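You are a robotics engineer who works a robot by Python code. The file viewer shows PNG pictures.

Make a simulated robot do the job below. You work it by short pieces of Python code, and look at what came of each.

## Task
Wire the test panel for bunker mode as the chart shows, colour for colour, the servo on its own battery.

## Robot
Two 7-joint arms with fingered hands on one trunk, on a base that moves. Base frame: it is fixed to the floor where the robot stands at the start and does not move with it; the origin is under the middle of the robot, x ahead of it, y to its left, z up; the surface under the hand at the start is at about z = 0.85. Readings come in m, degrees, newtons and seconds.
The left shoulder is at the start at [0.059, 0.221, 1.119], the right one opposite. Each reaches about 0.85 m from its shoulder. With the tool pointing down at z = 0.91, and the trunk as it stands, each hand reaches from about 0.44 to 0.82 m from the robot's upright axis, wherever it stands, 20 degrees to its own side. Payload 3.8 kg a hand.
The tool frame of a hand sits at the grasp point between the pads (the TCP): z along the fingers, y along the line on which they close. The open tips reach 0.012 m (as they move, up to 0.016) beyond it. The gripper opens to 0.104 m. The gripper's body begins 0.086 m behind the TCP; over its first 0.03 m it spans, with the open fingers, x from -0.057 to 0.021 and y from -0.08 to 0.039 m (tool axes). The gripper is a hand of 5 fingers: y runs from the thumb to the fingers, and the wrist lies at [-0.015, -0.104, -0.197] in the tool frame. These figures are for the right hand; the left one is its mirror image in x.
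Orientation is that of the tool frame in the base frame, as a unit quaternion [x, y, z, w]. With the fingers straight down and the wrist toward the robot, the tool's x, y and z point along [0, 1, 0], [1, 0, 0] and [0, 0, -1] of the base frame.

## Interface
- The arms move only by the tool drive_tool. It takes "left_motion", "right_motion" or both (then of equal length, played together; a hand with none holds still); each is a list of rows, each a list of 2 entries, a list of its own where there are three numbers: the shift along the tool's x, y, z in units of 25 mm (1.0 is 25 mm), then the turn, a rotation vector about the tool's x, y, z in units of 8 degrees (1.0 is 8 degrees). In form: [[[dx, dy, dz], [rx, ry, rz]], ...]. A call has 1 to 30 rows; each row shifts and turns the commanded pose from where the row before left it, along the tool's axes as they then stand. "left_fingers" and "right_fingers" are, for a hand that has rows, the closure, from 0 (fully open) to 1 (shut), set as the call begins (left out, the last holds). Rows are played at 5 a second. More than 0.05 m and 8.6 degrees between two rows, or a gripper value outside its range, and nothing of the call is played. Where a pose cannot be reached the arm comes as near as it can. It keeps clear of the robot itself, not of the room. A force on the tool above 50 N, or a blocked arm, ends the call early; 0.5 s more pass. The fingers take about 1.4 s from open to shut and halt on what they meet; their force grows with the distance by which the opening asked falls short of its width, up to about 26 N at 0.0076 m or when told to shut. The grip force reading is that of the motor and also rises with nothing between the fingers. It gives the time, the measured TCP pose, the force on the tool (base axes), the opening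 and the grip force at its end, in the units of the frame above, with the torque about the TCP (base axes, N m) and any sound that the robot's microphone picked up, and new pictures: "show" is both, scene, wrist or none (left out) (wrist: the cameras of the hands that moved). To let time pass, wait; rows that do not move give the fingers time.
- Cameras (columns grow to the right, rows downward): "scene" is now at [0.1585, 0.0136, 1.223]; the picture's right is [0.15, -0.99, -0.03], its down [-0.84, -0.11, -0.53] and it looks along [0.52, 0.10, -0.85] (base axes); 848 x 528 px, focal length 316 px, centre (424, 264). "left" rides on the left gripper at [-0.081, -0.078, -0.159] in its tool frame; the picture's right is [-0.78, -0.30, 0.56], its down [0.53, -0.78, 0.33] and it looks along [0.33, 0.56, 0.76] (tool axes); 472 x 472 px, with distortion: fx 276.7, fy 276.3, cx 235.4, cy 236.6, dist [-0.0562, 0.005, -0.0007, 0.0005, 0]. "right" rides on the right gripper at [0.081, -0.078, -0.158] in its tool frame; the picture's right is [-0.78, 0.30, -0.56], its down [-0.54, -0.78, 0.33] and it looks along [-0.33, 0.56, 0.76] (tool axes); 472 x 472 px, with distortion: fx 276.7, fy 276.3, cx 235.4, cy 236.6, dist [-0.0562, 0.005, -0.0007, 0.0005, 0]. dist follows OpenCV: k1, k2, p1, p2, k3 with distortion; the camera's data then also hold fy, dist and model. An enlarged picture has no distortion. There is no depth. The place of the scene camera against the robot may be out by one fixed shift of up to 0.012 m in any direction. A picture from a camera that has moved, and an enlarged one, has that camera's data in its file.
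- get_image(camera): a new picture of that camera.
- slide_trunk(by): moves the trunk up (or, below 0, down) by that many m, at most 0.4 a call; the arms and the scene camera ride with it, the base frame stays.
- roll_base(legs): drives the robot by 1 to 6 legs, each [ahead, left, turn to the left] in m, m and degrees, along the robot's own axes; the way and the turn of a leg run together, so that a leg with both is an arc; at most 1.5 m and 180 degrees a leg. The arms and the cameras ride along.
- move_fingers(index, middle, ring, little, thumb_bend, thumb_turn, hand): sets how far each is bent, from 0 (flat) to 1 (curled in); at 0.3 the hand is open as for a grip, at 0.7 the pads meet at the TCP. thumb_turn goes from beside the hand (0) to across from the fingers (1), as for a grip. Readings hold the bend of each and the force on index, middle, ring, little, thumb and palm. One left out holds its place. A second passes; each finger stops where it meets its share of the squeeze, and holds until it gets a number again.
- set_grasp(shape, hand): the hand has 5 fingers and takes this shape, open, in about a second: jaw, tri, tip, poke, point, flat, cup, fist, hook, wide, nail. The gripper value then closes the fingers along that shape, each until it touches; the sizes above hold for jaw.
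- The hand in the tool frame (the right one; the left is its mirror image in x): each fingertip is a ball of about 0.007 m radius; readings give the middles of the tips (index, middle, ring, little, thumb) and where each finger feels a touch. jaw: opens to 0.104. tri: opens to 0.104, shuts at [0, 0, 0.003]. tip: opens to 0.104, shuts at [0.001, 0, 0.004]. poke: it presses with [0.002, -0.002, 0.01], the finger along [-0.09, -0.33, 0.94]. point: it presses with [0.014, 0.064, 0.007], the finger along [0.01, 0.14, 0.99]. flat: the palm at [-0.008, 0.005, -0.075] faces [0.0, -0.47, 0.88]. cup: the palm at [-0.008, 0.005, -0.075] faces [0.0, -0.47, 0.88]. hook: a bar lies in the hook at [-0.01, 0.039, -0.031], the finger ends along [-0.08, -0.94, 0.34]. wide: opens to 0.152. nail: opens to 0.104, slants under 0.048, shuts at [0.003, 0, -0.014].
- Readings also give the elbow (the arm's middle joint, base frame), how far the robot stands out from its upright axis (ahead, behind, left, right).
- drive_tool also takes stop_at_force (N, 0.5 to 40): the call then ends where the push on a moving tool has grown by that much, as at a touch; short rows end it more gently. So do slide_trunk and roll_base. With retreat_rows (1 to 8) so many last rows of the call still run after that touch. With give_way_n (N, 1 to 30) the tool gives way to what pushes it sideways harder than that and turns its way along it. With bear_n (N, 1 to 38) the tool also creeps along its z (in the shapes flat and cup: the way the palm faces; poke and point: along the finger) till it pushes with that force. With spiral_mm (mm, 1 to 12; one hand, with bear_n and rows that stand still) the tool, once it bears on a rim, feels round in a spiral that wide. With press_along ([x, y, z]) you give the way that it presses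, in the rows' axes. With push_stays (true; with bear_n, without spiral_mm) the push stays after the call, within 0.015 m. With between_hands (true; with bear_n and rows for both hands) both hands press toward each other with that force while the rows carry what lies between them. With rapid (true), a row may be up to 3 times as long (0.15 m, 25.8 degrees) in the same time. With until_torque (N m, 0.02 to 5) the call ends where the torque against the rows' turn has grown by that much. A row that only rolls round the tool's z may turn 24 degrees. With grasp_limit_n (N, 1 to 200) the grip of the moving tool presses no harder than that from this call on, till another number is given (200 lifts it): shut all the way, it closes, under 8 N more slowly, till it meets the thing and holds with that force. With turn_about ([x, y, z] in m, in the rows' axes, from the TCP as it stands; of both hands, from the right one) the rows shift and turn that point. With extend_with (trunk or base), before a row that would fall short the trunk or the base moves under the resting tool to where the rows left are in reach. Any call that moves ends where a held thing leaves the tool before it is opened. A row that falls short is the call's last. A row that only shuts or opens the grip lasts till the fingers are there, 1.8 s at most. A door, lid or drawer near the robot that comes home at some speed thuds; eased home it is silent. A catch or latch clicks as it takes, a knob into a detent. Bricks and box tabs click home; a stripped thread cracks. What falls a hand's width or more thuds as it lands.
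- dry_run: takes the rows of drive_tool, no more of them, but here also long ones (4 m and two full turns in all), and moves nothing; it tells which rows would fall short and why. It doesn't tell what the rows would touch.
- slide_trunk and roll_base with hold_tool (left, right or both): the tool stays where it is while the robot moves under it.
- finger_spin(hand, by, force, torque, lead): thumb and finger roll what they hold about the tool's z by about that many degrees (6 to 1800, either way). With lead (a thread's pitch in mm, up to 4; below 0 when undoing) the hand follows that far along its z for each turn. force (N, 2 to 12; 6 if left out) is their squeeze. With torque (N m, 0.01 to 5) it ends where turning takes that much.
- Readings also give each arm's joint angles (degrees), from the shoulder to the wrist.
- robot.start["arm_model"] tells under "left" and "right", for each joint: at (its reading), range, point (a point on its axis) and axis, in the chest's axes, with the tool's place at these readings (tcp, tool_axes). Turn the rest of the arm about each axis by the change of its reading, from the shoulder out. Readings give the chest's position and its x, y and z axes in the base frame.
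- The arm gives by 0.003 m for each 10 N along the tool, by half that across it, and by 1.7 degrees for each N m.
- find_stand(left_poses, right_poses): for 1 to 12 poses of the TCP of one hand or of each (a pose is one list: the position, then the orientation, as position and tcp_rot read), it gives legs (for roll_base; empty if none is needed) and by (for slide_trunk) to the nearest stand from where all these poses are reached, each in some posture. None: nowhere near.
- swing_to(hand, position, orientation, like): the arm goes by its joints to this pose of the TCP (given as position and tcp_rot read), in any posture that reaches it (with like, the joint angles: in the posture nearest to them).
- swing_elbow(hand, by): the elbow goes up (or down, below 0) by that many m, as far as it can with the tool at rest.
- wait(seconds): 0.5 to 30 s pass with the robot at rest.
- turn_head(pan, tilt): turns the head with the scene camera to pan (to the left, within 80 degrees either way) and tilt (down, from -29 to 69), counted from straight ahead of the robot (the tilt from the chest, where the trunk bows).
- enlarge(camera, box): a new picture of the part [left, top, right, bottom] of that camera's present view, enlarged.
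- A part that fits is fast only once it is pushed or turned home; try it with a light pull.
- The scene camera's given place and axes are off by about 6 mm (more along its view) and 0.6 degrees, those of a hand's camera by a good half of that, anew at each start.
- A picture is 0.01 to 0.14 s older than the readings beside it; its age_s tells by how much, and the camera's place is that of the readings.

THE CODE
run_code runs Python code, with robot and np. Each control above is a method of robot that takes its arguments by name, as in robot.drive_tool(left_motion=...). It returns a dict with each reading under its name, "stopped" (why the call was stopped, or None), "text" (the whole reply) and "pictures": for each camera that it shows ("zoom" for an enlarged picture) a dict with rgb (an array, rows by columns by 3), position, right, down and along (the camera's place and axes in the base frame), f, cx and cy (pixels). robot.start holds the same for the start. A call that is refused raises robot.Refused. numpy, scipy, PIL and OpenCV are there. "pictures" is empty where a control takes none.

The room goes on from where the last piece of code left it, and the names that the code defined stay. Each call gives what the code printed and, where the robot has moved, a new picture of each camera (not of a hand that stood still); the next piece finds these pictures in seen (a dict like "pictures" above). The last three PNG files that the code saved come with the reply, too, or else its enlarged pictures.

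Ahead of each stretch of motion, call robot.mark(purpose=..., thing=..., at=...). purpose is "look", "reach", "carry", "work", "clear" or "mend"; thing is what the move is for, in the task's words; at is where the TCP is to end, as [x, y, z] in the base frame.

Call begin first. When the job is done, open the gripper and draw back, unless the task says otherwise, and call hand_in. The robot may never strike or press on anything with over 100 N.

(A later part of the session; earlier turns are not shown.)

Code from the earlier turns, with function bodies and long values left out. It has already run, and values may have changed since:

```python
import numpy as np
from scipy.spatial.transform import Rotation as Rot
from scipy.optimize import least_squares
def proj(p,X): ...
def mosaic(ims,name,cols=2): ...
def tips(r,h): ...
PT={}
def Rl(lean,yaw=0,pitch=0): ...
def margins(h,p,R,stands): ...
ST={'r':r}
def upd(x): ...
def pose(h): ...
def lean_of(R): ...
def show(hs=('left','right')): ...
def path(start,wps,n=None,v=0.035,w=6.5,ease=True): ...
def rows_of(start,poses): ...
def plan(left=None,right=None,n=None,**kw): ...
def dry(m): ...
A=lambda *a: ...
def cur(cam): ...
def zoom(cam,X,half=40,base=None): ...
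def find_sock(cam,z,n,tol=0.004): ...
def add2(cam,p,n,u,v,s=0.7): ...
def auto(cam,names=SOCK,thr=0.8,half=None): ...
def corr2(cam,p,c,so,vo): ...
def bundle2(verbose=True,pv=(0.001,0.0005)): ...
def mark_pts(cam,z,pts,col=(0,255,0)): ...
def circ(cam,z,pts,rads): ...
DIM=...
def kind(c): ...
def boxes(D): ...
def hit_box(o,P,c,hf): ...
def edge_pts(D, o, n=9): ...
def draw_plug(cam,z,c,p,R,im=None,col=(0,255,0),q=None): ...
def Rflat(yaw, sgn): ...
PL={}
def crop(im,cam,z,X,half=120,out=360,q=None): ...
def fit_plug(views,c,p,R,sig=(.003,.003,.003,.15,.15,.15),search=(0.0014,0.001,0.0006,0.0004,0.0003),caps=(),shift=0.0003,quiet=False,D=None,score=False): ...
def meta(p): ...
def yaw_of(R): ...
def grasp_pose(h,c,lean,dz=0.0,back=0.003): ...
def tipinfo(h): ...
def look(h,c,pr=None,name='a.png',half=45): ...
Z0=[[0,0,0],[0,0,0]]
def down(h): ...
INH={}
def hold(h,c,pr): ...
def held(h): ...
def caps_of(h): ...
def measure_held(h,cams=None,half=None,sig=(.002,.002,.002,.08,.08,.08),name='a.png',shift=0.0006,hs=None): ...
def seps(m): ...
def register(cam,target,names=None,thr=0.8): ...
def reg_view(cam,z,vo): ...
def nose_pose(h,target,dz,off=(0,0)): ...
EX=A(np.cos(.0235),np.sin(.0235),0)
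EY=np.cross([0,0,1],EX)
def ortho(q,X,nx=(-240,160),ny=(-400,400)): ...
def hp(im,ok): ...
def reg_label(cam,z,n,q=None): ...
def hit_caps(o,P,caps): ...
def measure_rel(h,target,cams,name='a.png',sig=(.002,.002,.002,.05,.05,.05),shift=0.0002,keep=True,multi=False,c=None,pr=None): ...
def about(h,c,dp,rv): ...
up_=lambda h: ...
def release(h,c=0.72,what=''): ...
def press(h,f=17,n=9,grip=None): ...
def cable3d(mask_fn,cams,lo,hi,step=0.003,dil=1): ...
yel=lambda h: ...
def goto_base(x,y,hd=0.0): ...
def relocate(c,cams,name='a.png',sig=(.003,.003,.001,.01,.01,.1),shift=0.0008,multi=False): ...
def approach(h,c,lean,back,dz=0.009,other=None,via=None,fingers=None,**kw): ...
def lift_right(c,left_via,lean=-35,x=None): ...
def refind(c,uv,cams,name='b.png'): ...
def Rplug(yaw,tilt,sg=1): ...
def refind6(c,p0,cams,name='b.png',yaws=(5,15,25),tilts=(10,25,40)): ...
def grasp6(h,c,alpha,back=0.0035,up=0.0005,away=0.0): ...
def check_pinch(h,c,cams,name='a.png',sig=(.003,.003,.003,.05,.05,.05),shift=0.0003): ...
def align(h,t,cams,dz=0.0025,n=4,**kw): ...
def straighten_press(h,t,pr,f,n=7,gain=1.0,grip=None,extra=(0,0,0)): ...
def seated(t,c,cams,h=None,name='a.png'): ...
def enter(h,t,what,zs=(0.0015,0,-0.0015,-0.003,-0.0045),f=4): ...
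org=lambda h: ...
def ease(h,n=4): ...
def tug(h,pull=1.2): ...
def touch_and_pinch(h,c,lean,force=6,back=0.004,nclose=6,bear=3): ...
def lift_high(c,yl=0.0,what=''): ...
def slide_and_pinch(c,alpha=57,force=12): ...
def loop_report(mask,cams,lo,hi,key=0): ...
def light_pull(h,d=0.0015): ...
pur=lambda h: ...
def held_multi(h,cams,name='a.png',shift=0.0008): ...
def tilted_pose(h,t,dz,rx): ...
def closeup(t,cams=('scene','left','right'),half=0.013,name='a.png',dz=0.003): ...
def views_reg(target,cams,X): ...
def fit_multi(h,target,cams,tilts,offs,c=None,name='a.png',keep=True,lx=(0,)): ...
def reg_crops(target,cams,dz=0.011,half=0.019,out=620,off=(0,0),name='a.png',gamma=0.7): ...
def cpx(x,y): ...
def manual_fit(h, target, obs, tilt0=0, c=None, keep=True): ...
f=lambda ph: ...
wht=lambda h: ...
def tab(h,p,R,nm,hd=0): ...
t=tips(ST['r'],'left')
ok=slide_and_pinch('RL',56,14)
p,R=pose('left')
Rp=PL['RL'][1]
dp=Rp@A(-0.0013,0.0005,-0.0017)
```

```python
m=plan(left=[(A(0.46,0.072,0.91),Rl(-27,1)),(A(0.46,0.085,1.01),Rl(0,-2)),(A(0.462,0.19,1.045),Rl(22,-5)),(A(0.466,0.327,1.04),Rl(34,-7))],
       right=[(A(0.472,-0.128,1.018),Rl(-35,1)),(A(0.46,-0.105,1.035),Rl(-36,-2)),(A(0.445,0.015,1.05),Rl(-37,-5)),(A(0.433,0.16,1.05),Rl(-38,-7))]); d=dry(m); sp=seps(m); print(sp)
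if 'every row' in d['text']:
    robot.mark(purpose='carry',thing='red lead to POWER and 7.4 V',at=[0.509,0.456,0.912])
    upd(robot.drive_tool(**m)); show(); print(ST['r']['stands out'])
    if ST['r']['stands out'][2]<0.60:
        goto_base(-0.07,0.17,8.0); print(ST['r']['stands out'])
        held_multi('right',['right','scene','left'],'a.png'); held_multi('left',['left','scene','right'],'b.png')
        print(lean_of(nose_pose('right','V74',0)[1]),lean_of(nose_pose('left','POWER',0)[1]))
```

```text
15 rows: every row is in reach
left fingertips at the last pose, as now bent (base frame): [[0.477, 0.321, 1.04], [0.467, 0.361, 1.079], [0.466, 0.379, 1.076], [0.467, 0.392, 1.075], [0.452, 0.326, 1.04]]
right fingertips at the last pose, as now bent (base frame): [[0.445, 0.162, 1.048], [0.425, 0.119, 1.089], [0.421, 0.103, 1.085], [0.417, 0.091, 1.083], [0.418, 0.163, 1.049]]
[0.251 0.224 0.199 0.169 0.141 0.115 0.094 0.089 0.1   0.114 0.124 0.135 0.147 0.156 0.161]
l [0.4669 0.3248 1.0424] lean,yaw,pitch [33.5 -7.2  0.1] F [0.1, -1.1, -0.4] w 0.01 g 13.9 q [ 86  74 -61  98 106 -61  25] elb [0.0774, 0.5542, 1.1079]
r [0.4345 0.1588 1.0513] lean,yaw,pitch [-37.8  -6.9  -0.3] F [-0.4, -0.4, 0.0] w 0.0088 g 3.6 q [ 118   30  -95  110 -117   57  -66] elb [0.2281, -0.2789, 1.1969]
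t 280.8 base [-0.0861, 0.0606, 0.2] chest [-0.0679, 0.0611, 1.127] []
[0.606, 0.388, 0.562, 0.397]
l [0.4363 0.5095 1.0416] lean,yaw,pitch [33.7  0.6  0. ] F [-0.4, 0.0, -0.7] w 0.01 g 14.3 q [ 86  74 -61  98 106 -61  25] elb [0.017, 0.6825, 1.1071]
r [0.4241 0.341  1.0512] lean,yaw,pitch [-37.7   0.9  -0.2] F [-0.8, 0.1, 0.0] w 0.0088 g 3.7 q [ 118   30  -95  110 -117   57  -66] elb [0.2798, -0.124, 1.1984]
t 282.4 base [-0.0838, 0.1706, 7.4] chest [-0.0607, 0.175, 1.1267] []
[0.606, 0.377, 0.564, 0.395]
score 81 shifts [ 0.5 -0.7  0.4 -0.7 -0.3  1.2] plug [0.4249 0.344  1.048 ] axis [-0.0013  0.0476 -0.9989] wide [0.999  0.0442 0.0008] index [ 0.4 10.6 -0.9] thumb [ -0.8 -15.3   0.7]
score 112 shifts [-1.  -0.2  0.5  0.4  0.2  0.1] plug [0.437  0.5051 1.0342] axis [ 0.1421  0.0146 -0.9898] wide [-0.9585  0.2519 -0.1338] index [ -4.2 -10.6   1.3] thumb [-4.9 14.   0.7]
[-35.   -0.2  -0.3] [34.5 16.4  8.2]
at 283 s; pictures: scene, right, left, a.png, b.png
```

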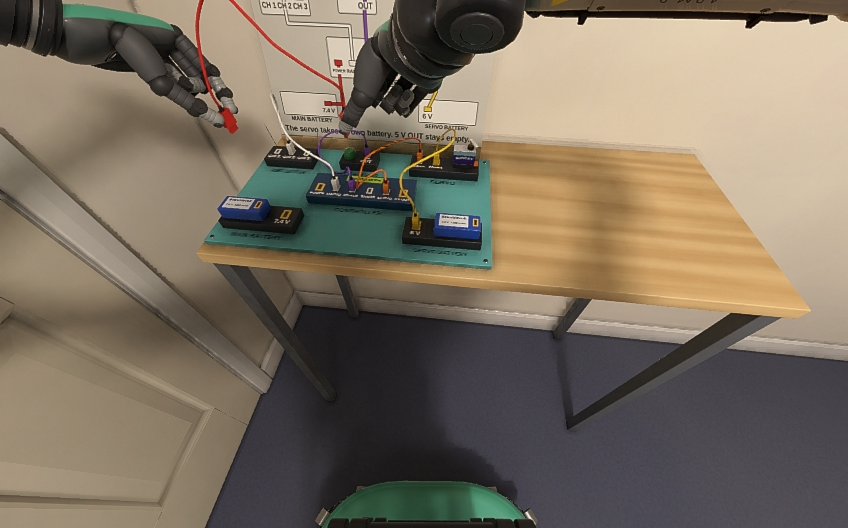

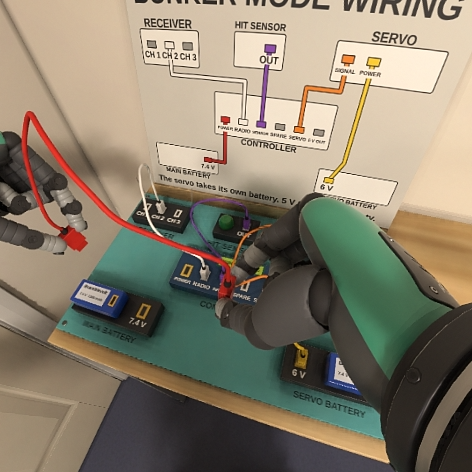

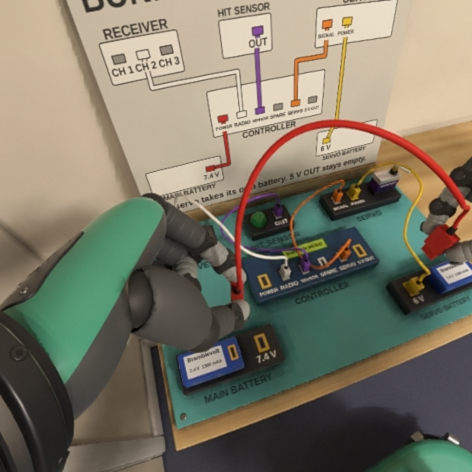

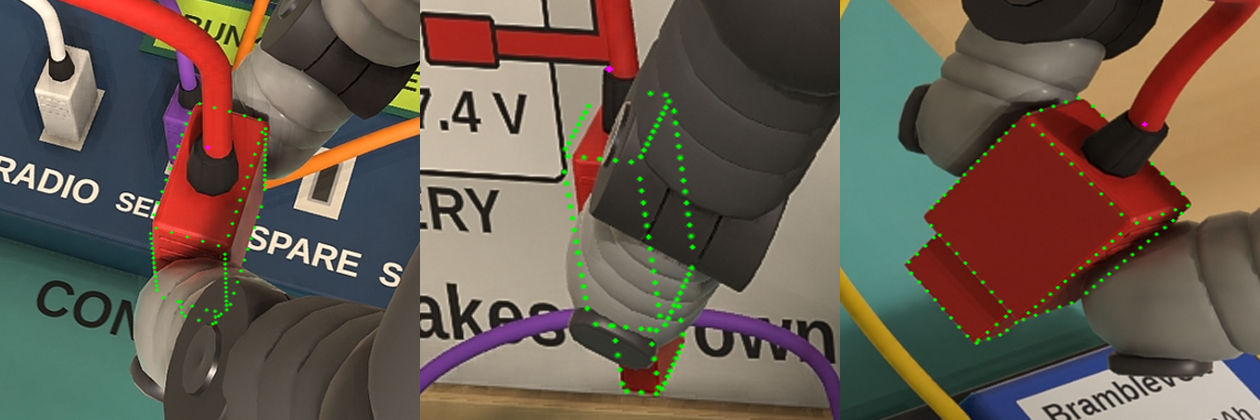

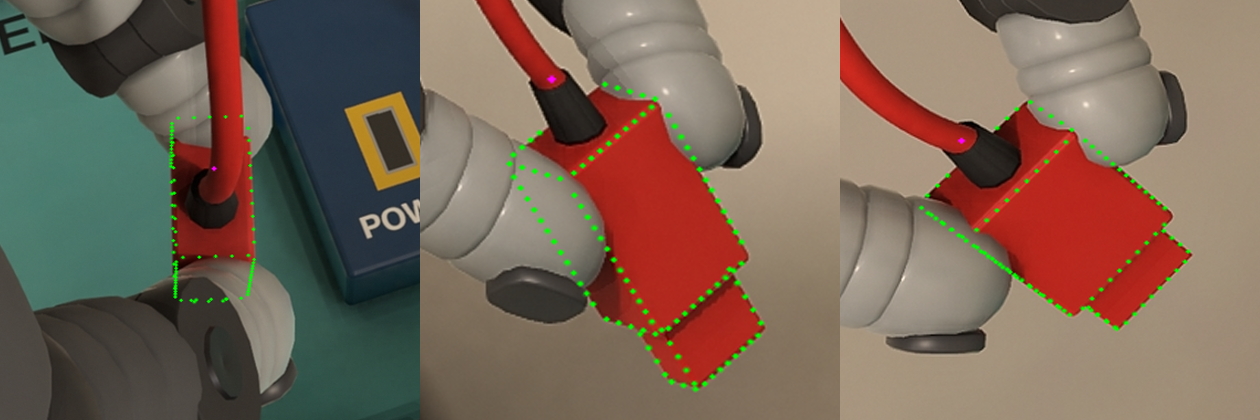

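```python
tipinfo('left'); tipinfo('right'); print(ST['r']['left_bend'])
loop_report(wht,['left','scene','right'],(0.48,0.41,0.905),(0.57,0.55,1.01))
g=nose_pose('left','POWER',0.007); print(g[0],lean_of(g[1]))
pl_,Rl_=pose('left'); pr_,Rr=pose('right')
m=plan(left=[(g[0]+A(-0.06,0.035,0.06),g[1]),(g[0]+A(-0.04,0.022,0.012),g[1]),(g[0]+A(-0.016,0.008,0.002),g[1]),g],right=[(A(0.425,0.345,1.01),Rr)],n=13)
d=dry(m); print(seps(m))
```

```text
left index [0.4469 0.5037 1.0399] thumb [0.423  0.5092 1.0372] tool [-0.004, 0.0105, 0.0047] [0.0023, -0.0133, 0.0037] ff [12.6, 0.0, 0.1, 0.0, 12.6, 0.0] T [-0.06, 0.0, 0.0] [('left_touch', [[-0.0036, 0.0073, 0.0037], None, None, None, [0.001, -0.0089, 0.0028]])]
right index [0.4354 0.3454 1.0476] thumb [0.4097 0.3425 1.0487] tool [0.0011, 0.0114, 0.0054] [-0.0001, -0.0144, 0.003] ff [4.4, 0.0, 0.0, 0.1, 4.3, 0.1] T [0.0, -0.01, 0.04] [('right_touch', [[0.0006, 0.0066, 0.0051], None, None, None, [-0.0009, -0.0092, 0.0028]])]
[0.67, 1.0, 1.0, 1.0, 0.65, 1.0]
[[0.489, 0.488, 1.009], [0.506, 0.472, 0.969], [0.501, 0.504, 0.985], [0.511, 0.42, 0.907], [0.506, 0.434, 0.939], [0.508, 0.49, 0.999], [0.51, 0.428, 0.929], [0.51, 0.434, 1.007], [0.51, 0.472, 0.961], [0.51, 0.48, 0.973], [0.511, 0.438, 0.933], [0.516, 0.424, 0.915], [0.514, 0.479, 0.965], [0.516, 0.49, 0.989], [0.516, 0.432, 0.923], [0.516, 0.474, 0.953], [0.522, 0.493, 1.002], [0.522, 0.426, 0.907], [0.524, 0.488, 0.983], [0.522, 0.43, 0.913], [0.528, 0.494, 0.993], [0.53, 0.486, 0.969], [0.534, 0.494, 0.983], [0.532, 0.5, 0.933], [0.538, 0.486, 0.961], [0.538, 0.5, 0.997], [0.536, 0.5, 0.925], [0.544, 0.49, 0.969], [0.544, 0.502, 0.993], [0.541, 0.501, 0.914], [0.55, 0.494, 0.974], [0.547, 0.506, 1.002], [0.548, 0.484, 0.939], [0.548, 0.488, 0.957], [0.552, 0.492, 0.965], [0.552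, 0.51, 0.999], [0.556, 0.484, 1.007], [0.556, 0.512, 1.005], [0.562, 0.472, 1.005], [0.558, 0.497, 0.973], [0.56, 0.496, 1.003], [0.564, 0.482, 1.001], [0.562, 0.494, 0.959], [0.564, 0.504, 0.981], [0.564, 0.516, 0.999], [0.568, 0.468, 1.005], [0.566, 0.494, 0.997], [0.566, 0.502, 0.969], [0.566, 0.516, 1.007], [0.568, 0.489, 1.009], [0.568, 0.522, 0.993], [0.568, 0.458, 1.009], [0.568, 0.478, 0.991], [0.567, 0.476, 1.009], [0.566, 0.48, 0.913], [0.568, 0.5, 1.005], [0.568, 0.506, 0.99], [0.568, 0.506, 0.977], [0.568, 0.496, 0.953], [0.568, 0.522, 1.005]]
[0.5084 0.4534 0.9104] [34.5 16.4  8.2]
13 rows: every row is in reach
left fingertips at the last pose, as now bent (base frame): [[0.518, 0.451, 0.909], [0.5, 0.493, 0.955], [0.493, 0.509, 0.952], [0.488, 0.521, 0.949], [0.494, 0.449, 0.91]]
right fingertips at the last pose, as now bent (base frame): [[0.438, 0.346, 1.007], [0.423, 0.301, 1.049], [0.422, 0.284, 1.044], [0.42, 0.272, 1.042], [0.411, 0.344, 1.008]]
[0.161 0.159 0.157 0.155 0.155 0.155 0.157 0.161 0.166 0.167 0.167 0.167 0.168]
at 283 s; pictures: scene
```

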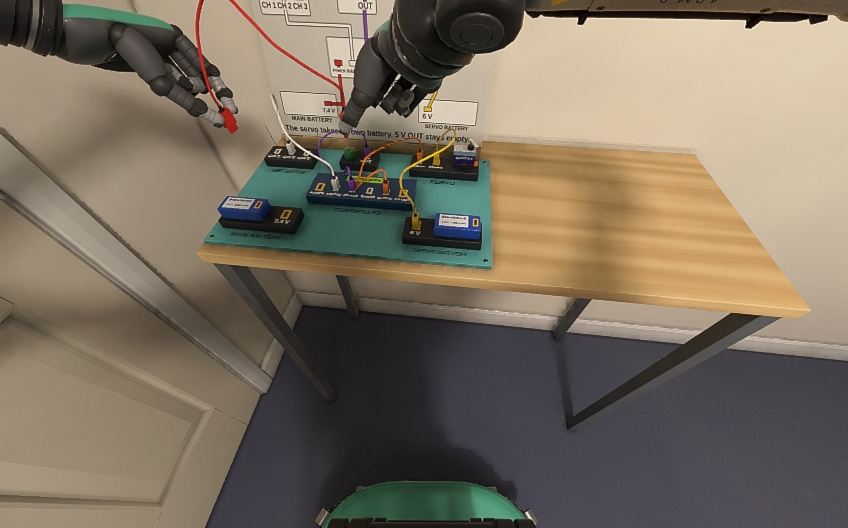

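```python
m=plan(left=[(g[0]+A(-0.06,0.035,0.06),g[1]),(g[0]+A(-0.04,0.022,0.012),g[1]),(g[0]+A(-0.016,0.008,0.002),g[1]),g],n=12)
d=dry(m); print(seps(m))
if 'every row' in d['text']:
    robot.mark(purpose='carry',thing='red lead to controller POWER',at=g[0].tolist())
    upd(robot.drive_tool(**m)); show(['left']); tipinfo('left'); print('err',pose('left')[0]-g[0])
    pr=measure_rel('left','POWER',['left','scene','right'],multi=True)
```

```text
12 rows: every row is in reach
left fingertips at the last pose, as now bent (base frame): [[0.518, 0.451, 0.908], [0.5, 0.493, 0.955], [0.492, 0.509, 0.951], [0.488, 0.521, 0.949], [0.493, 0.449, 0.909]]
[0.162 0.16  0.159 0.16  0.163 0.167 0.175 0.185 0.191 0.194 0.197 0.198]
l [0.5084 0.4524 0.9116] lean,yaw,pitch [34.1 16.5  7.9] F [0.0, 0.0, -0.2] w 0.0093 g 13.8 q [ 80  59 -70  93  81 -50  54] elb [0.0784, 0.655, 1.0716]
t 286.2 base [-0.0785, 0.1671, 7.9] chest [-0.0598, 0.1744, 1.1278] []
left index [0.5198 0.4496 0.9085] thumb [0.4954 0.4499 0.9096] tool [-0.004, 0.0105, 0.0047] [0.0032, -0.0128, 0.0024] ff [13.8, 0.0, 0.1, 0.0, 13.9, 0.2] T [-0.02, -0.01, -0.02] [('left_touch', [[-0.0024, 0.0073, 0.0044], None, None, None, [0.0017, -0.0088, 0.0019]])]
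err [-0.     -0.001   0.0012]
 reg left [-1.02  0.98] 0.46/0.13 True; reg scene [ 0.01 -0.25] 0.81/0.22 True; reg right [-0.38  0.37] 0.78/0.21 True;
score 76 shifts [ 0.3 -0.  -0.1  0.2 -0.2 -0.2] top leans to (x,y) deg [-0.7  1.2] yaw 2.1 nose-socket mm [-3.6 -0.4 11.3] gap 20.3
at 286 s; pictures: scene, left, a.png
```

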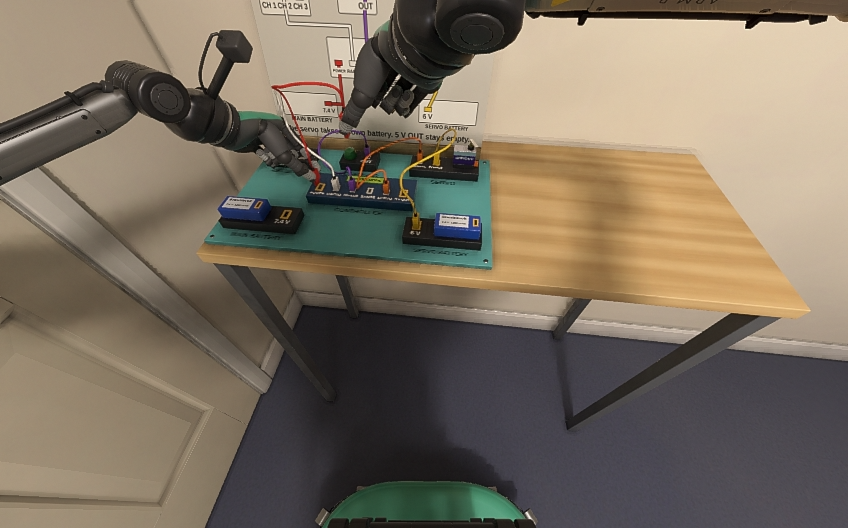

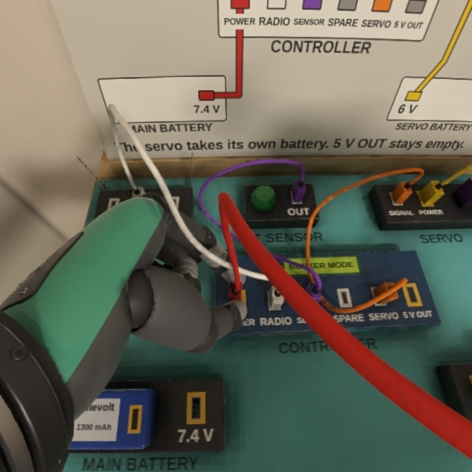

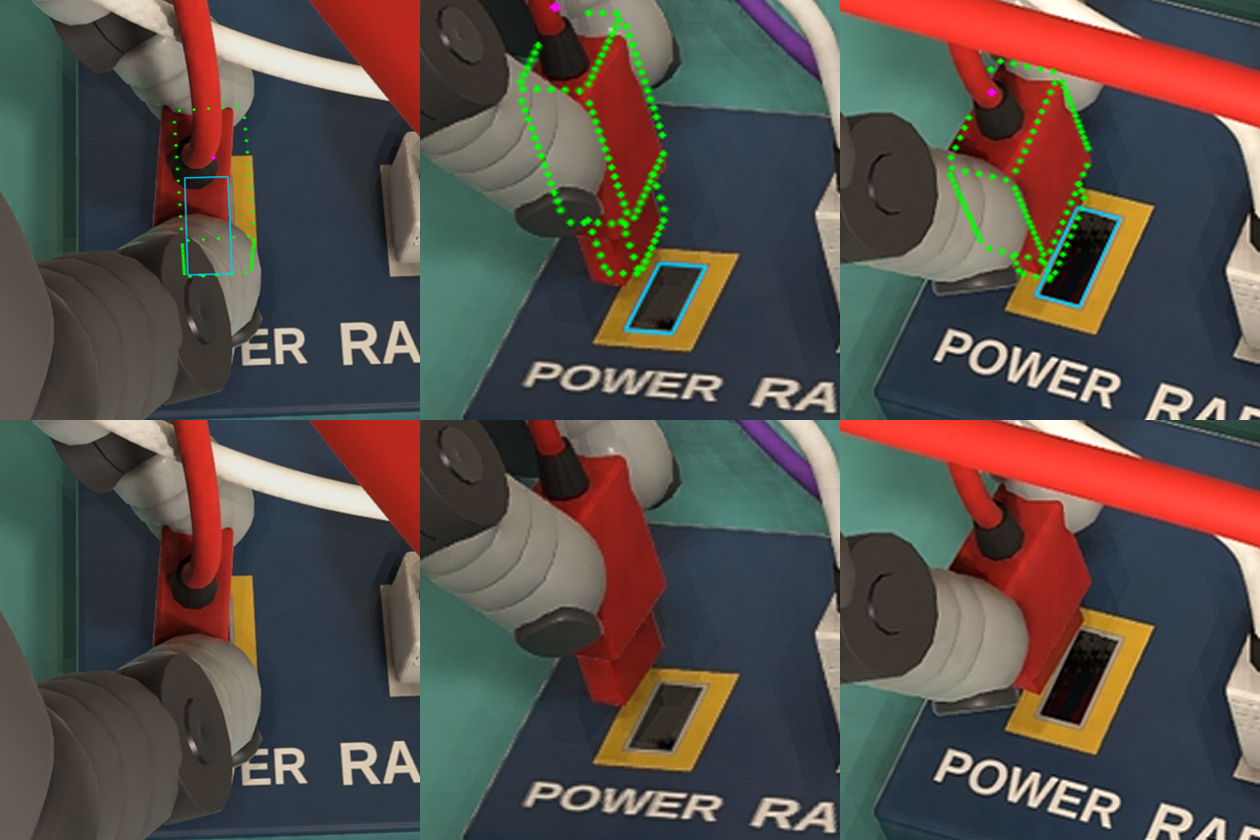

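```python
pr=fit_multi('left','POWER',['left','scene','right'],(0,5,10),[(x,y,z) for x in (-3,-1.5,0) for y in (1.5,3,4.5) for z in (7,8.5,10)])
reg_crops('POWER',['scene','right','left'],dz=0.02,half=0.023,name='b.png')
```

```text
score 90 top leans [-0.4  1.4] yaw -6.0 nose [-2.3  1.7  8.6]
score 86 top leans [-3.4 -0.2] yaw -6.9 nose [-1.1  2.5  7.3]
score 85 top leans [-2.5 -1.5] yaw -4.6 nose [-0.9  2.9  7.1]
score 85 top leans [-0.9  0.6] yaw -5.1 nose [-1.9  2.   8.3]
['scene', 'right', 'left']
at 286 s; pictures: a.png, b.png
```

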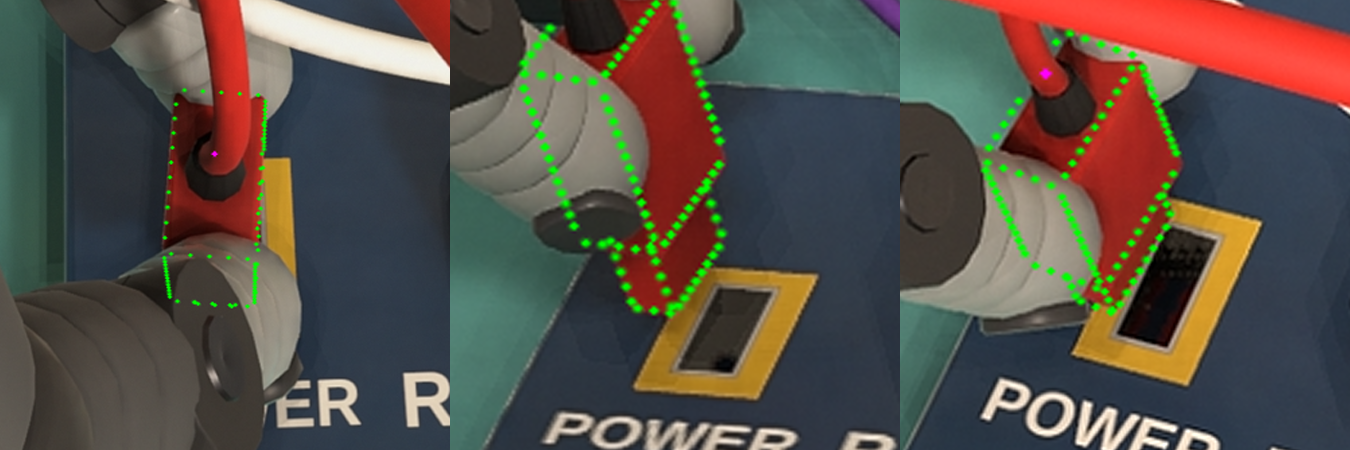

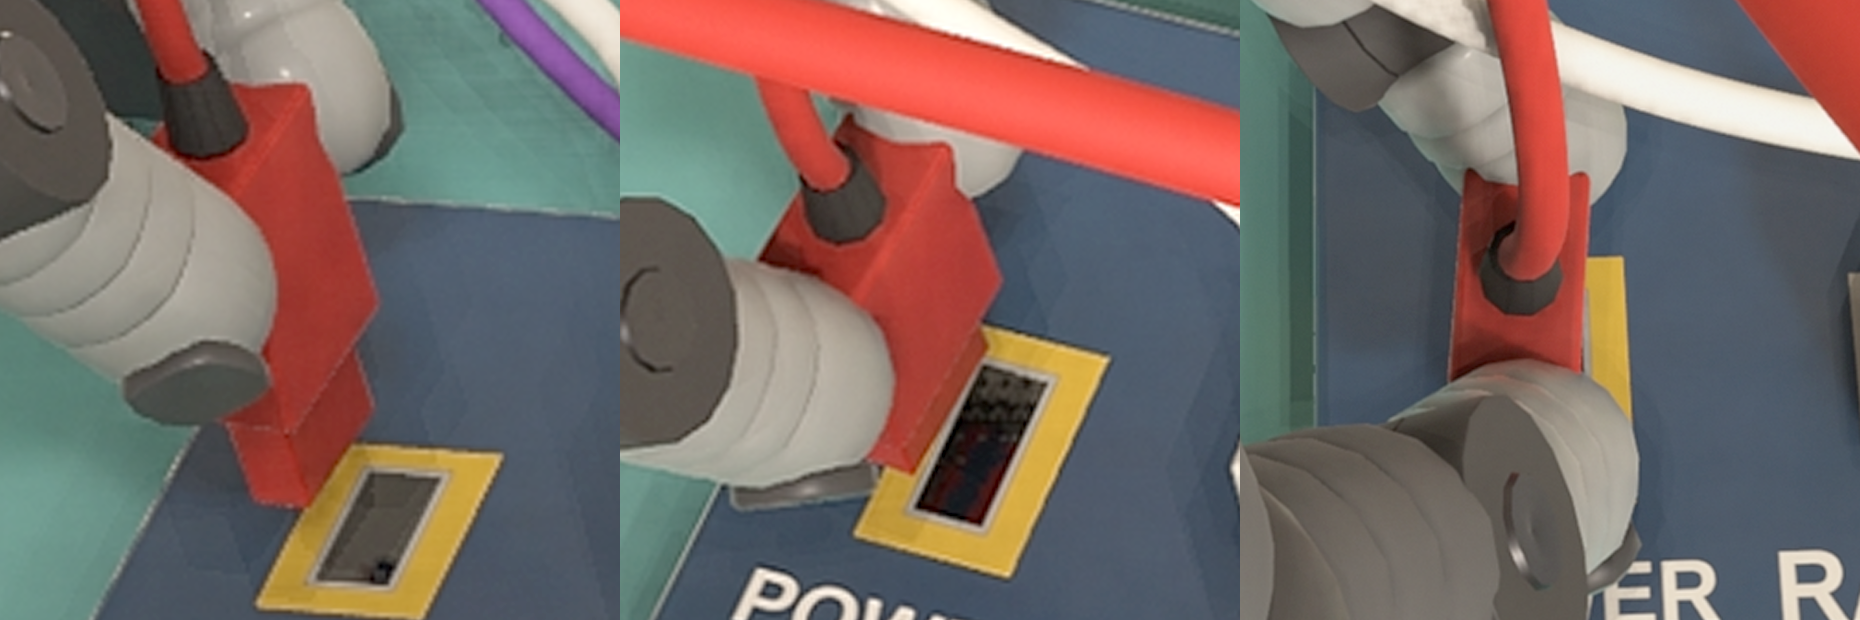

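```python
def manual_fit(h,target,obs,tilt0=0,c=None,keep=True):
    c=c or INH[h][0]; D=DIM[kind(c)]; Ln=D['L']/2+D['Ln']; b=0.0002
    def P(x):
        Q=Rot.from_euler('z',1.35,degrees=True).as_matrix()@Rot.from_euler('zyx',x[3:6][::-1],degrees=True).as_matrix(); return PT[target]+x[:3]/1000,Q
    def res(x):
        n,Q=P(x); r=[]
        for nm,X,Y in obs:
            W_,T_=(D['Wn'],D['Tn']) if nm[0]=='N' else (D['W'],D['T'])
            loc=A((W_/2-b)*(-1 if nm[1]=='F' else 1),(T_/2-b)*(-1 if nm[2]=='R' else 1),{'T':D['Ln']+D['L']-b,'B':D['Ln']+b,'N':b}[nm[0]])
            q,u,v=cpx(X,Y); W=n+Q@loc; r+=list((proj(q,W)[0]-[u,v])/q['f']*((W-q['position'])@q['along'])*1000)
        return np.array(r)
    s=least_squares(res,A(0,0,0,tilt0,0,0),loss='soft_l1',f_scale=0.4); n,Q=P(s.x); print('nose mm',np.round(s.x[:3],1),'top leans (x,y)',np.round(np.degrees(np.arcsin(Q[:2,2])),1),'yaw %.1f'%s.x[5],'rms %.2f'%np.sqrt(np.mean(s.fun**2)))
    ax=-Q[:,2]; sg=np.sign(held(h)[1][:,1]@EX) if h else 1; w=Q[:,0]*sg; pr=(n-ax*Ln,np.stack([ax,w,np.cross(ax,w)],1))
    if keep and h:
        hold(h,c,pr); t=tips(ST['r'],h); print('index',np.round(pr[1].T@(t[0]-pr[0])*1000,1),'thumb',np.round(pr[1].T@(t[4]-pr[0])*1000,1))
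    return pr
pr=manual_fit('left','POWER',[('TBR',305,87),('BBR',379,302),('BFR',291,429),('NFR',305,505),('NFL',254,501),('NBR',374,410),('TBR',946,146),('TBL',850,117),('BBR',1002,281),('NFR',912,472),('NBR',988,347),('TFL',760,258),('TBR',1588,174),('TBL',1467,172)])
print(lean_of(nose_pose('left','POWER',0)[1]))
```

```text
nose mm [-1.3  2.4  7.4] top leans (x,y) [-2.1  0.2] yaw -7.0 rms 0.51
index [ -4.6 -12.9  -0.5] thumb [-6.5 11.4 -2.6]
[33.4 23.6  9.9]
at 286 s; pictures: none, as the robot has not moved
```

```python
p_,R_=pr; Q=Rot.from_euler('zy',[1.0,0.8],degrees=True).as_matrix(); n_=p_+R_[:,0]*0.019; R2=Q@R_; hold('left','RL',(n_+A(-0.0003,-0.0002,0.0003)-R2[:,0]*0.019,R2))
g=nose_pose('left','POWER',0.003); print(lean_of(g[1])); upd(robot.drive_tool(**plan(left=[g],n=4))); show(['left']); tipinfo('left'); print('err',pose('left')[0]-g[0])
pr=fit_multi('left','POWER',['left','scene','right'],(-2,2),[(x,y,z) for x in (-1,0.5) for y in (-1,0.7) for z in (2,3.5)])
reg_crops('POWER',['scene','right','left'],dz=0.016,half=0.023,name='b.png')
```

```text
[33.6 22.6  9.1]
l [0.5101 0.4507 0.9077] lean,yaw,pitch [34.  22.8  9.3] F [0.1, -0.6, -0.6] w 0.0089 g 13.9 q [ 80  59 -71  95  75 -51  65] elb [0.0852, 0.651, 1.0705]
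t 287.6 base [-0.0785, 0.1671, 7.9] chest [-0.0598, 0.1744, 1.1278] []
left index [0.5217 0.4491 0.9044] thumb [0.4961 0.4457 0.9061] tool [-0.004, 0.0105, 0.0047] [0.0029, -0.0144, 0.0029] ff [13.2, 0.1, 0.1, 0.1, 13.2, 0.0] T [-0.02, -0.01, -0.01] [('left_touch', [[-0.0025, 0.0067, 0.0045], None, None, None, [0.0008, -0.0095, 0.0035]])]
err [-0.0004  0.0004  0.0008]
score 95 top leans [-1.6 -0.3] yaw 1.6 nose [-0.3 -0.8  3.4]
score 93 top leans [-1.8 -0.2] yaw 1.4 nose [-0.3 -0.8  3.4]
score 84 top leans [3.5 3.5] yaw 1.8 nose [-1.  -1.2  0.4]
score 81 top leans [1.7 2.2] yaw 1.8 nose [-0.1 -0.6  2.9]
['scene', 'right', 'left']
at 288 s; pictures: scene, left, a.png, b.png
```

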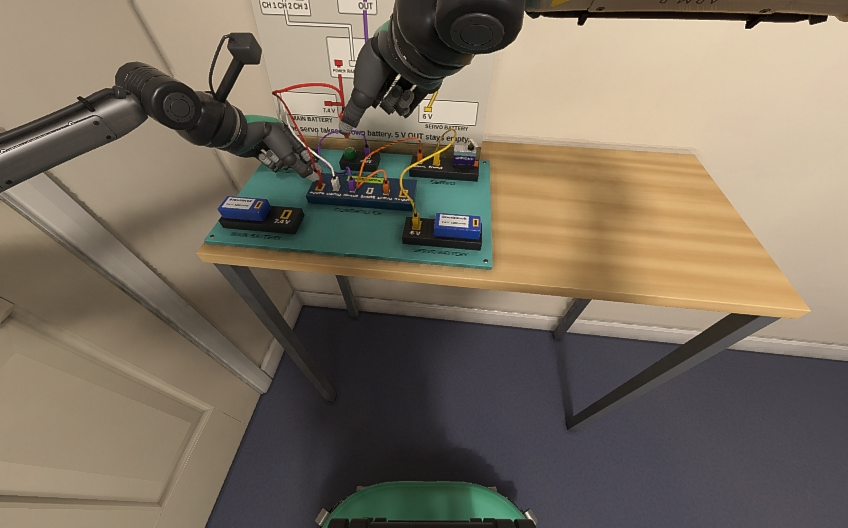

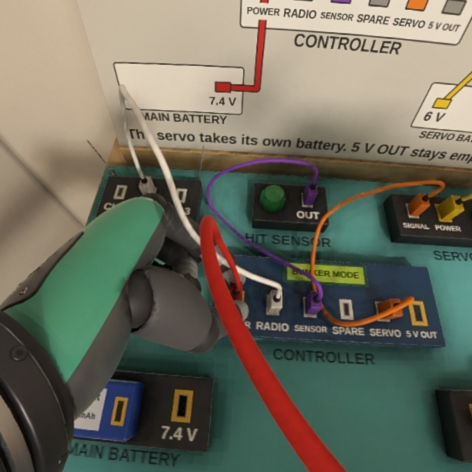

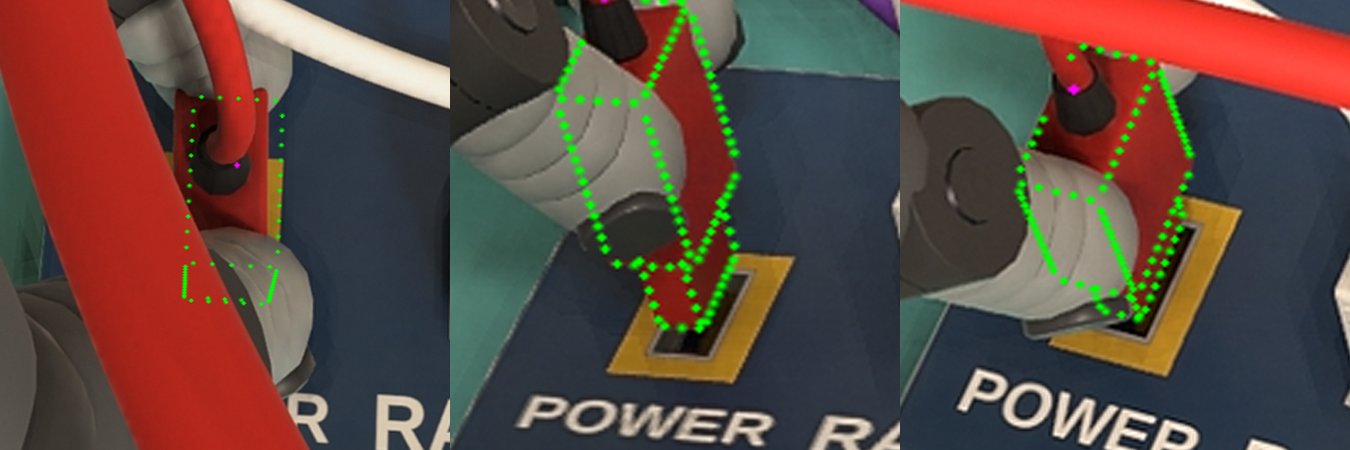

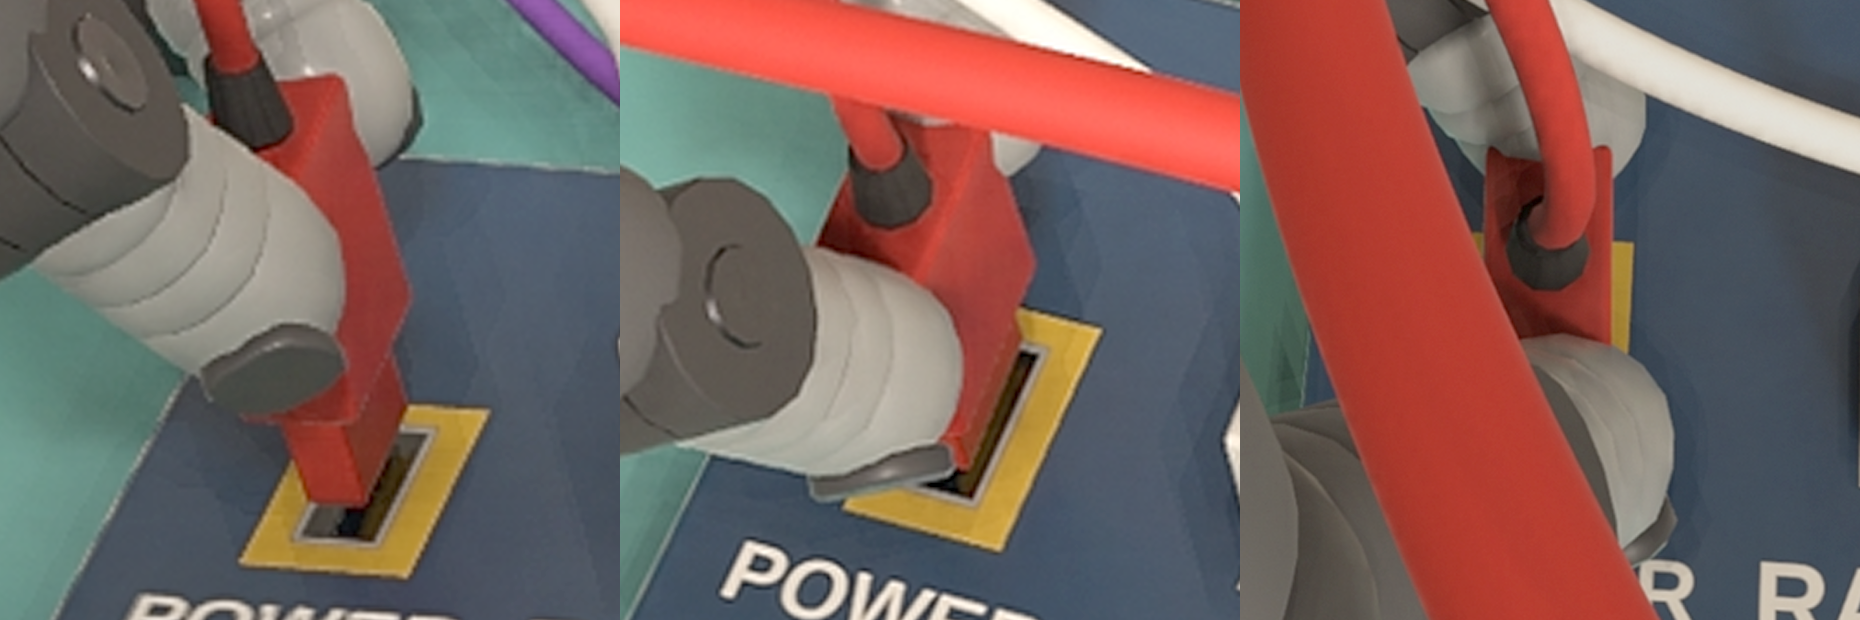

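```python
for k,cam in enumerate(ST['CRorder']):
    q,u,v,kk,out=ST['CR'][cam]
    P_=[PT['POWER']+a*0.0103*EX+b*0.0064*EY for a,b in((1,1),(1,-1),(-1,-1),(-1,1))]
    print(cam,q['position'],np.round((proj(q,P_)-[u,v])*kk+out/2+[k*out,0]).tolist())
```

```text
scene [0.0805 0.204  1.2326] [[326.0, 395.0], [488.0, 408.0], [404.0, 578.0], [238.0, 565.0]]
right [0.3448 0.3028 1.2335] [[946.0, 285.0], [1097.0, 324.0], [993.0, 553.0], [838.0, 511.0]]
left [0.4585 0.4485 1.1014] [[1476.0, 225.0], [1634.0, 237.0], [1618.0, 498.0], [1454.0, 485.0]]
at 288 s; pictures: none, as the robot has not moved
```

```python
pr=manual_fit('left','POWER',[('TBR',343,75),('BBR',412,297),('BFR',355,422),('BFL',246,417),('NFR',363,506),('NFL',307,501),('NBR',406,398),('BBR',1035,266),('BFR',958,440),('TFL',817,243),('TBR',1611,147),('TBL',1487,148)])
ims=[]
for cam in ST['CRorder']:
    q,u,v,kk,out=ST['CR'][cam]; X=PT['POWER']+A(0,0,0.016); ims.append(crop(draw_plug(cam,q,'RL',*pr,q=q),cam,q,X,out/2/kk,520,q))
mosaic(ims,'a.png',3)
```

```text
nose mm [-0.1 -0.3  2.6] top leans (x,y) [1.  0.8] yaw 3.1 rms 0.64
index [ -5.9 -12.1  -0.8] thumb [-7.1 13.7 -2.3]
at 288 s; pictures: a.png
```

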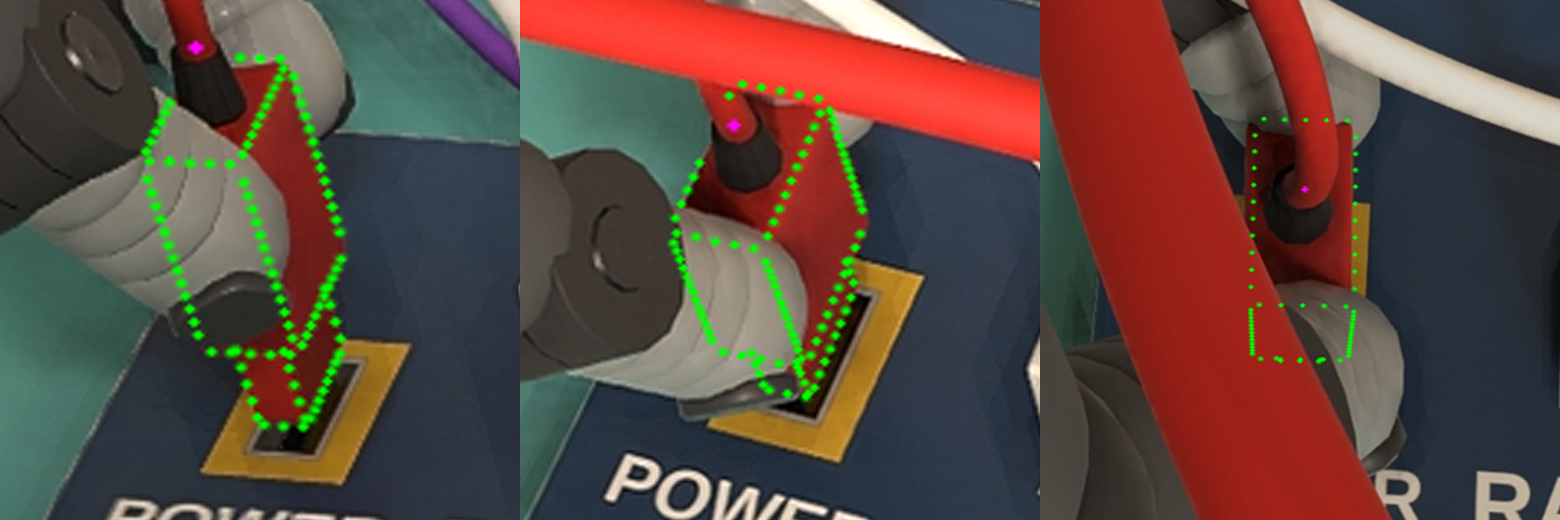

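```python
enter('left','POWER','red plug into POWER',zs=(0.0012,-0.0005,-0.002,-0.004,-0.006))
p0=held('left'); n0=(p0[0]+p0[1][:,0]*0.019-PT['POWER'])*1000; print('kinematic nose',np.round(n0,1))
pr=fit_multi('left','POWER',['left','scene','right'],(-2,2),[(x,y,n0[2]+z) for x in (-0.7,0.5) for y in (-0.5,0.5) for z in (0,1.2)])
reg_crops('POWER',['scene','right','left'],dz=0.012,half=0.023,name='b.png')
```

```text
STOPPED: stopped in row 5 (left hand): the force on the tool changed by as much as was asked; the commanded pose now lies on the row's line, as far along as the tool got
l [0.5093 0.4521 0.9026] lean,yaw,pitch [33.6 20.8  8.7] F [2.3, -0.8, 1.9] w 0.0091 g 13.7 q [ 79  59 -71  94  76 -50  62] elb [0.0839, 0.6522, 1.0698]
t 289.2 base [-0.0785, 0.1671, 7.9] chest [-0.0598, 0.1742, 1.1278] []
left index [0.5209 0.4501 0.8993] thumb [0.4961 0.4473 0.9006] tool [-0.004, 0.0105, 0.0047] [0.0024, -0.0136, 0.0033] ff [14.5, 0.0, 0.0, 0.1, 13.2, 0.0] T [0.02, -0.02, 0.02] [('left_touch', [[-0.0036, 0.0064, 0.0032], None, None, None, [0.0006, -0.0093, 0.0028]])]
moved [-0.0008  0.0014 -0.0051]
kinematic nose [-0.8  1.4 -2.5]
score 89 top leans [0.3 0.2] yaw 4.3 nose [-2.3 -1.5  0.5]
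score 87 top leans [0.1 0.3] yaw 4.2 nose [-2.3 -1.5  0.4]
score 69 top leans [3.3 2.8] yaw 2.5 nose [-2.  -1.2 -0.4]
score 67 top leans [4.1 3. ] yaw 3.3 nose [-2.5 -1.5 -0.4]
['scene', 'right', 'left']
at 289 s; pictures: scene, left, a.png, b.png
```

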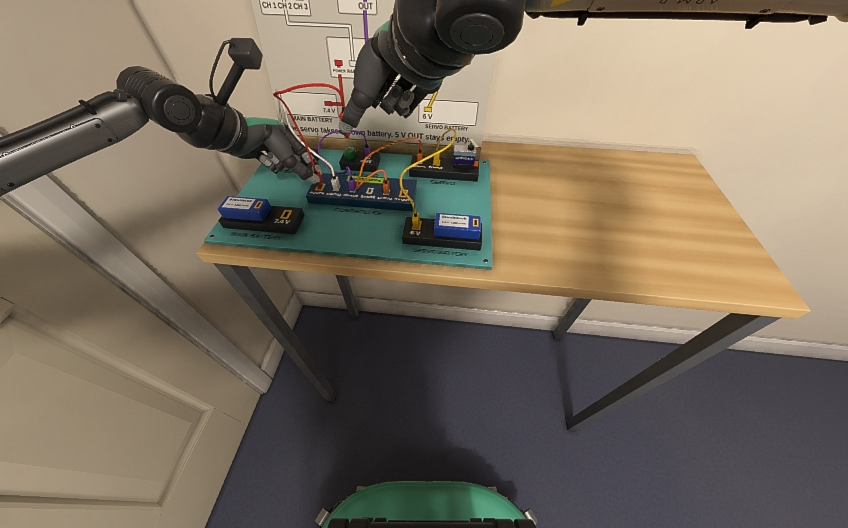

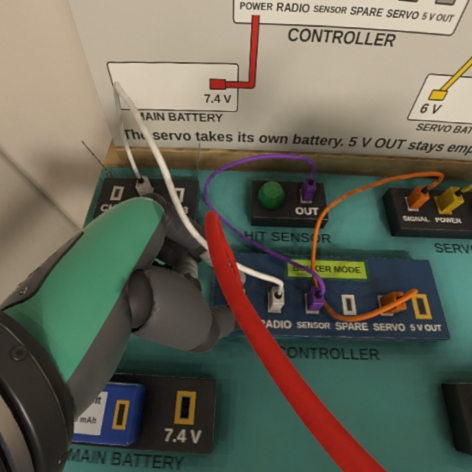

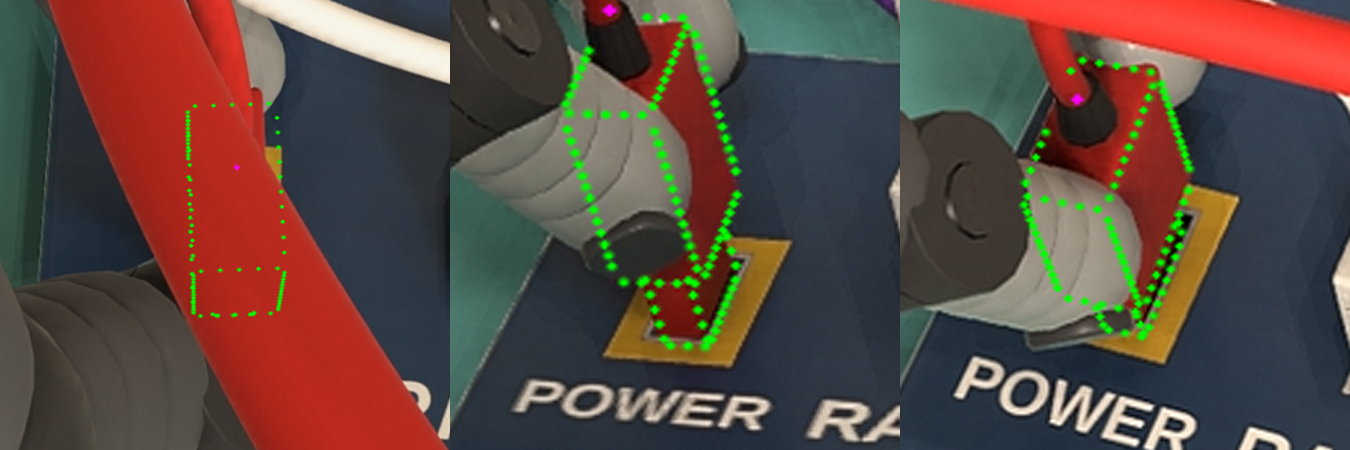

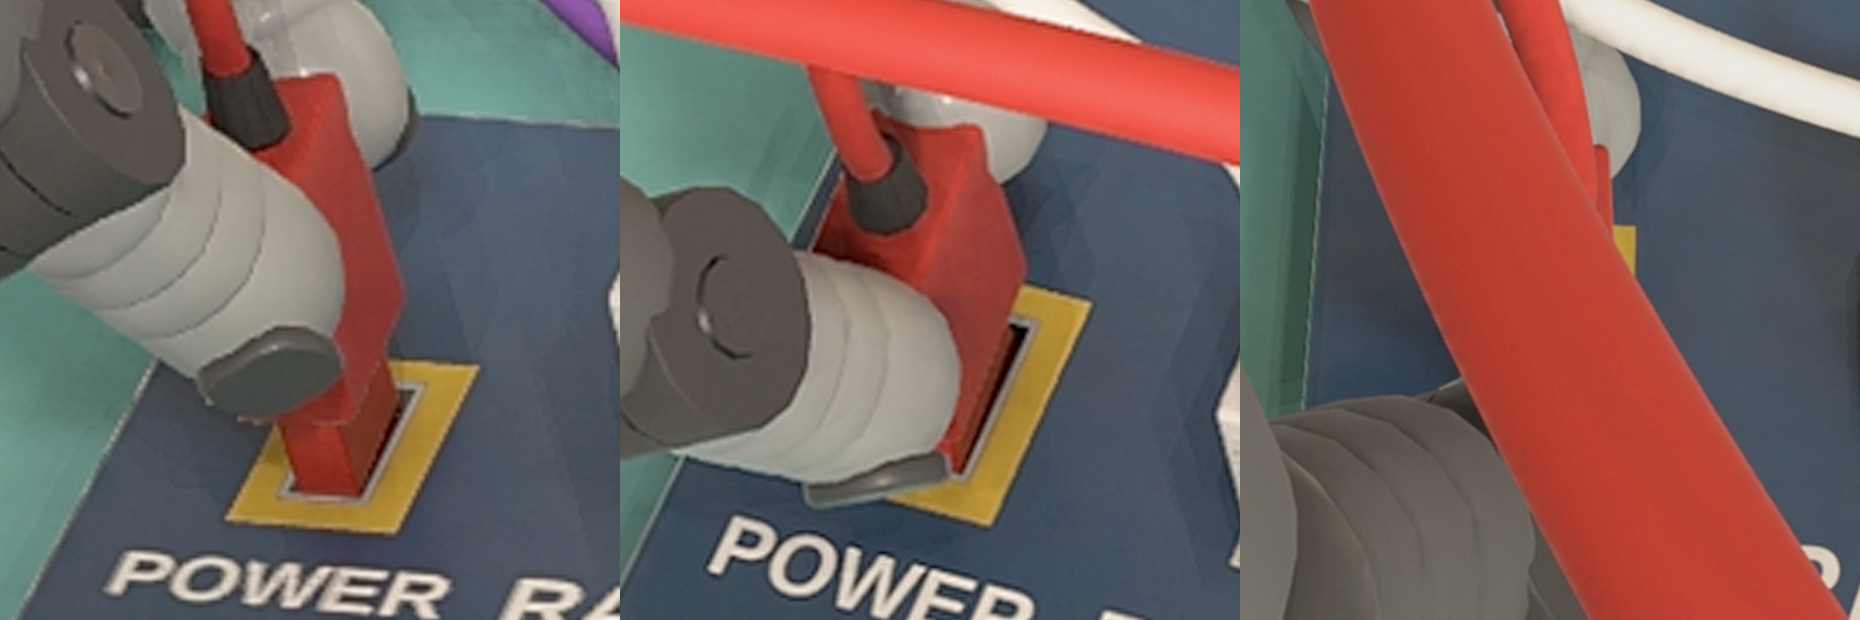

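```python
pr=manual_fit('left','POWER',[('TBR',334,73),('BBR',405,296),('BFR',348,424),('BFL',240,419),('TBR',980,126),('TBL',875,113),('BBR',1028,272),('TFL',812,250),('BFR',952,440),('TBR',1606,146)])
```

```text
nose mm [-1.1 -0.3 -1.1] top leans (x,y) [2.2 0.9] yaw 3.3 rms 0.58
index [ -4.8 -11.9   0.2] thumb [-5.1 13.1 -0.6]
at 289 s; pictures: none, as the robot has not moved
```

```python
straighten_press('left','POWER',pr,16,n=10,grip=20,extra=(0.0006,0,0))
reg_crops('POWER',['scene','right','left'],dz=0.010,half=0.021,name='b.png')
```

```text
l [0.5107 0.4514 0.8976] lean,yaw,pitch [34.4 18.1  6.5] F [-0.1, -0.5, 12.1] w 0.0099 g 19.8 q [ 78  59 -71  93  77 -47  57] elb [0.0821, 0.6523, 1.0637]
t 291.5 base [-0.0785, 0.1671, 7.9] chest [-0.0613, 0.1725, 1.1265] []
left index [0.5206 0.4492 0.8955] thumb [0.496  0.449  0.8949] tool [-0.0036, 0.0089, 0.0038] [0.0043, -0.0143, 0.0023] ff [22.4, 0.0, 0.0, 0.0, 21.9, 0.0] T [-0.02, 0.03, 0.0] [('left_touch', [[-0.0013, 0.0046, 0.003], None, None, None, [0.0025, -0.0108, 0.003]])]
moved [ 0.0014 -0.0007 -0.005 ] heard None
['scene', 'right', 'left']
at 292 s; pictures: scene, left, b.png
```

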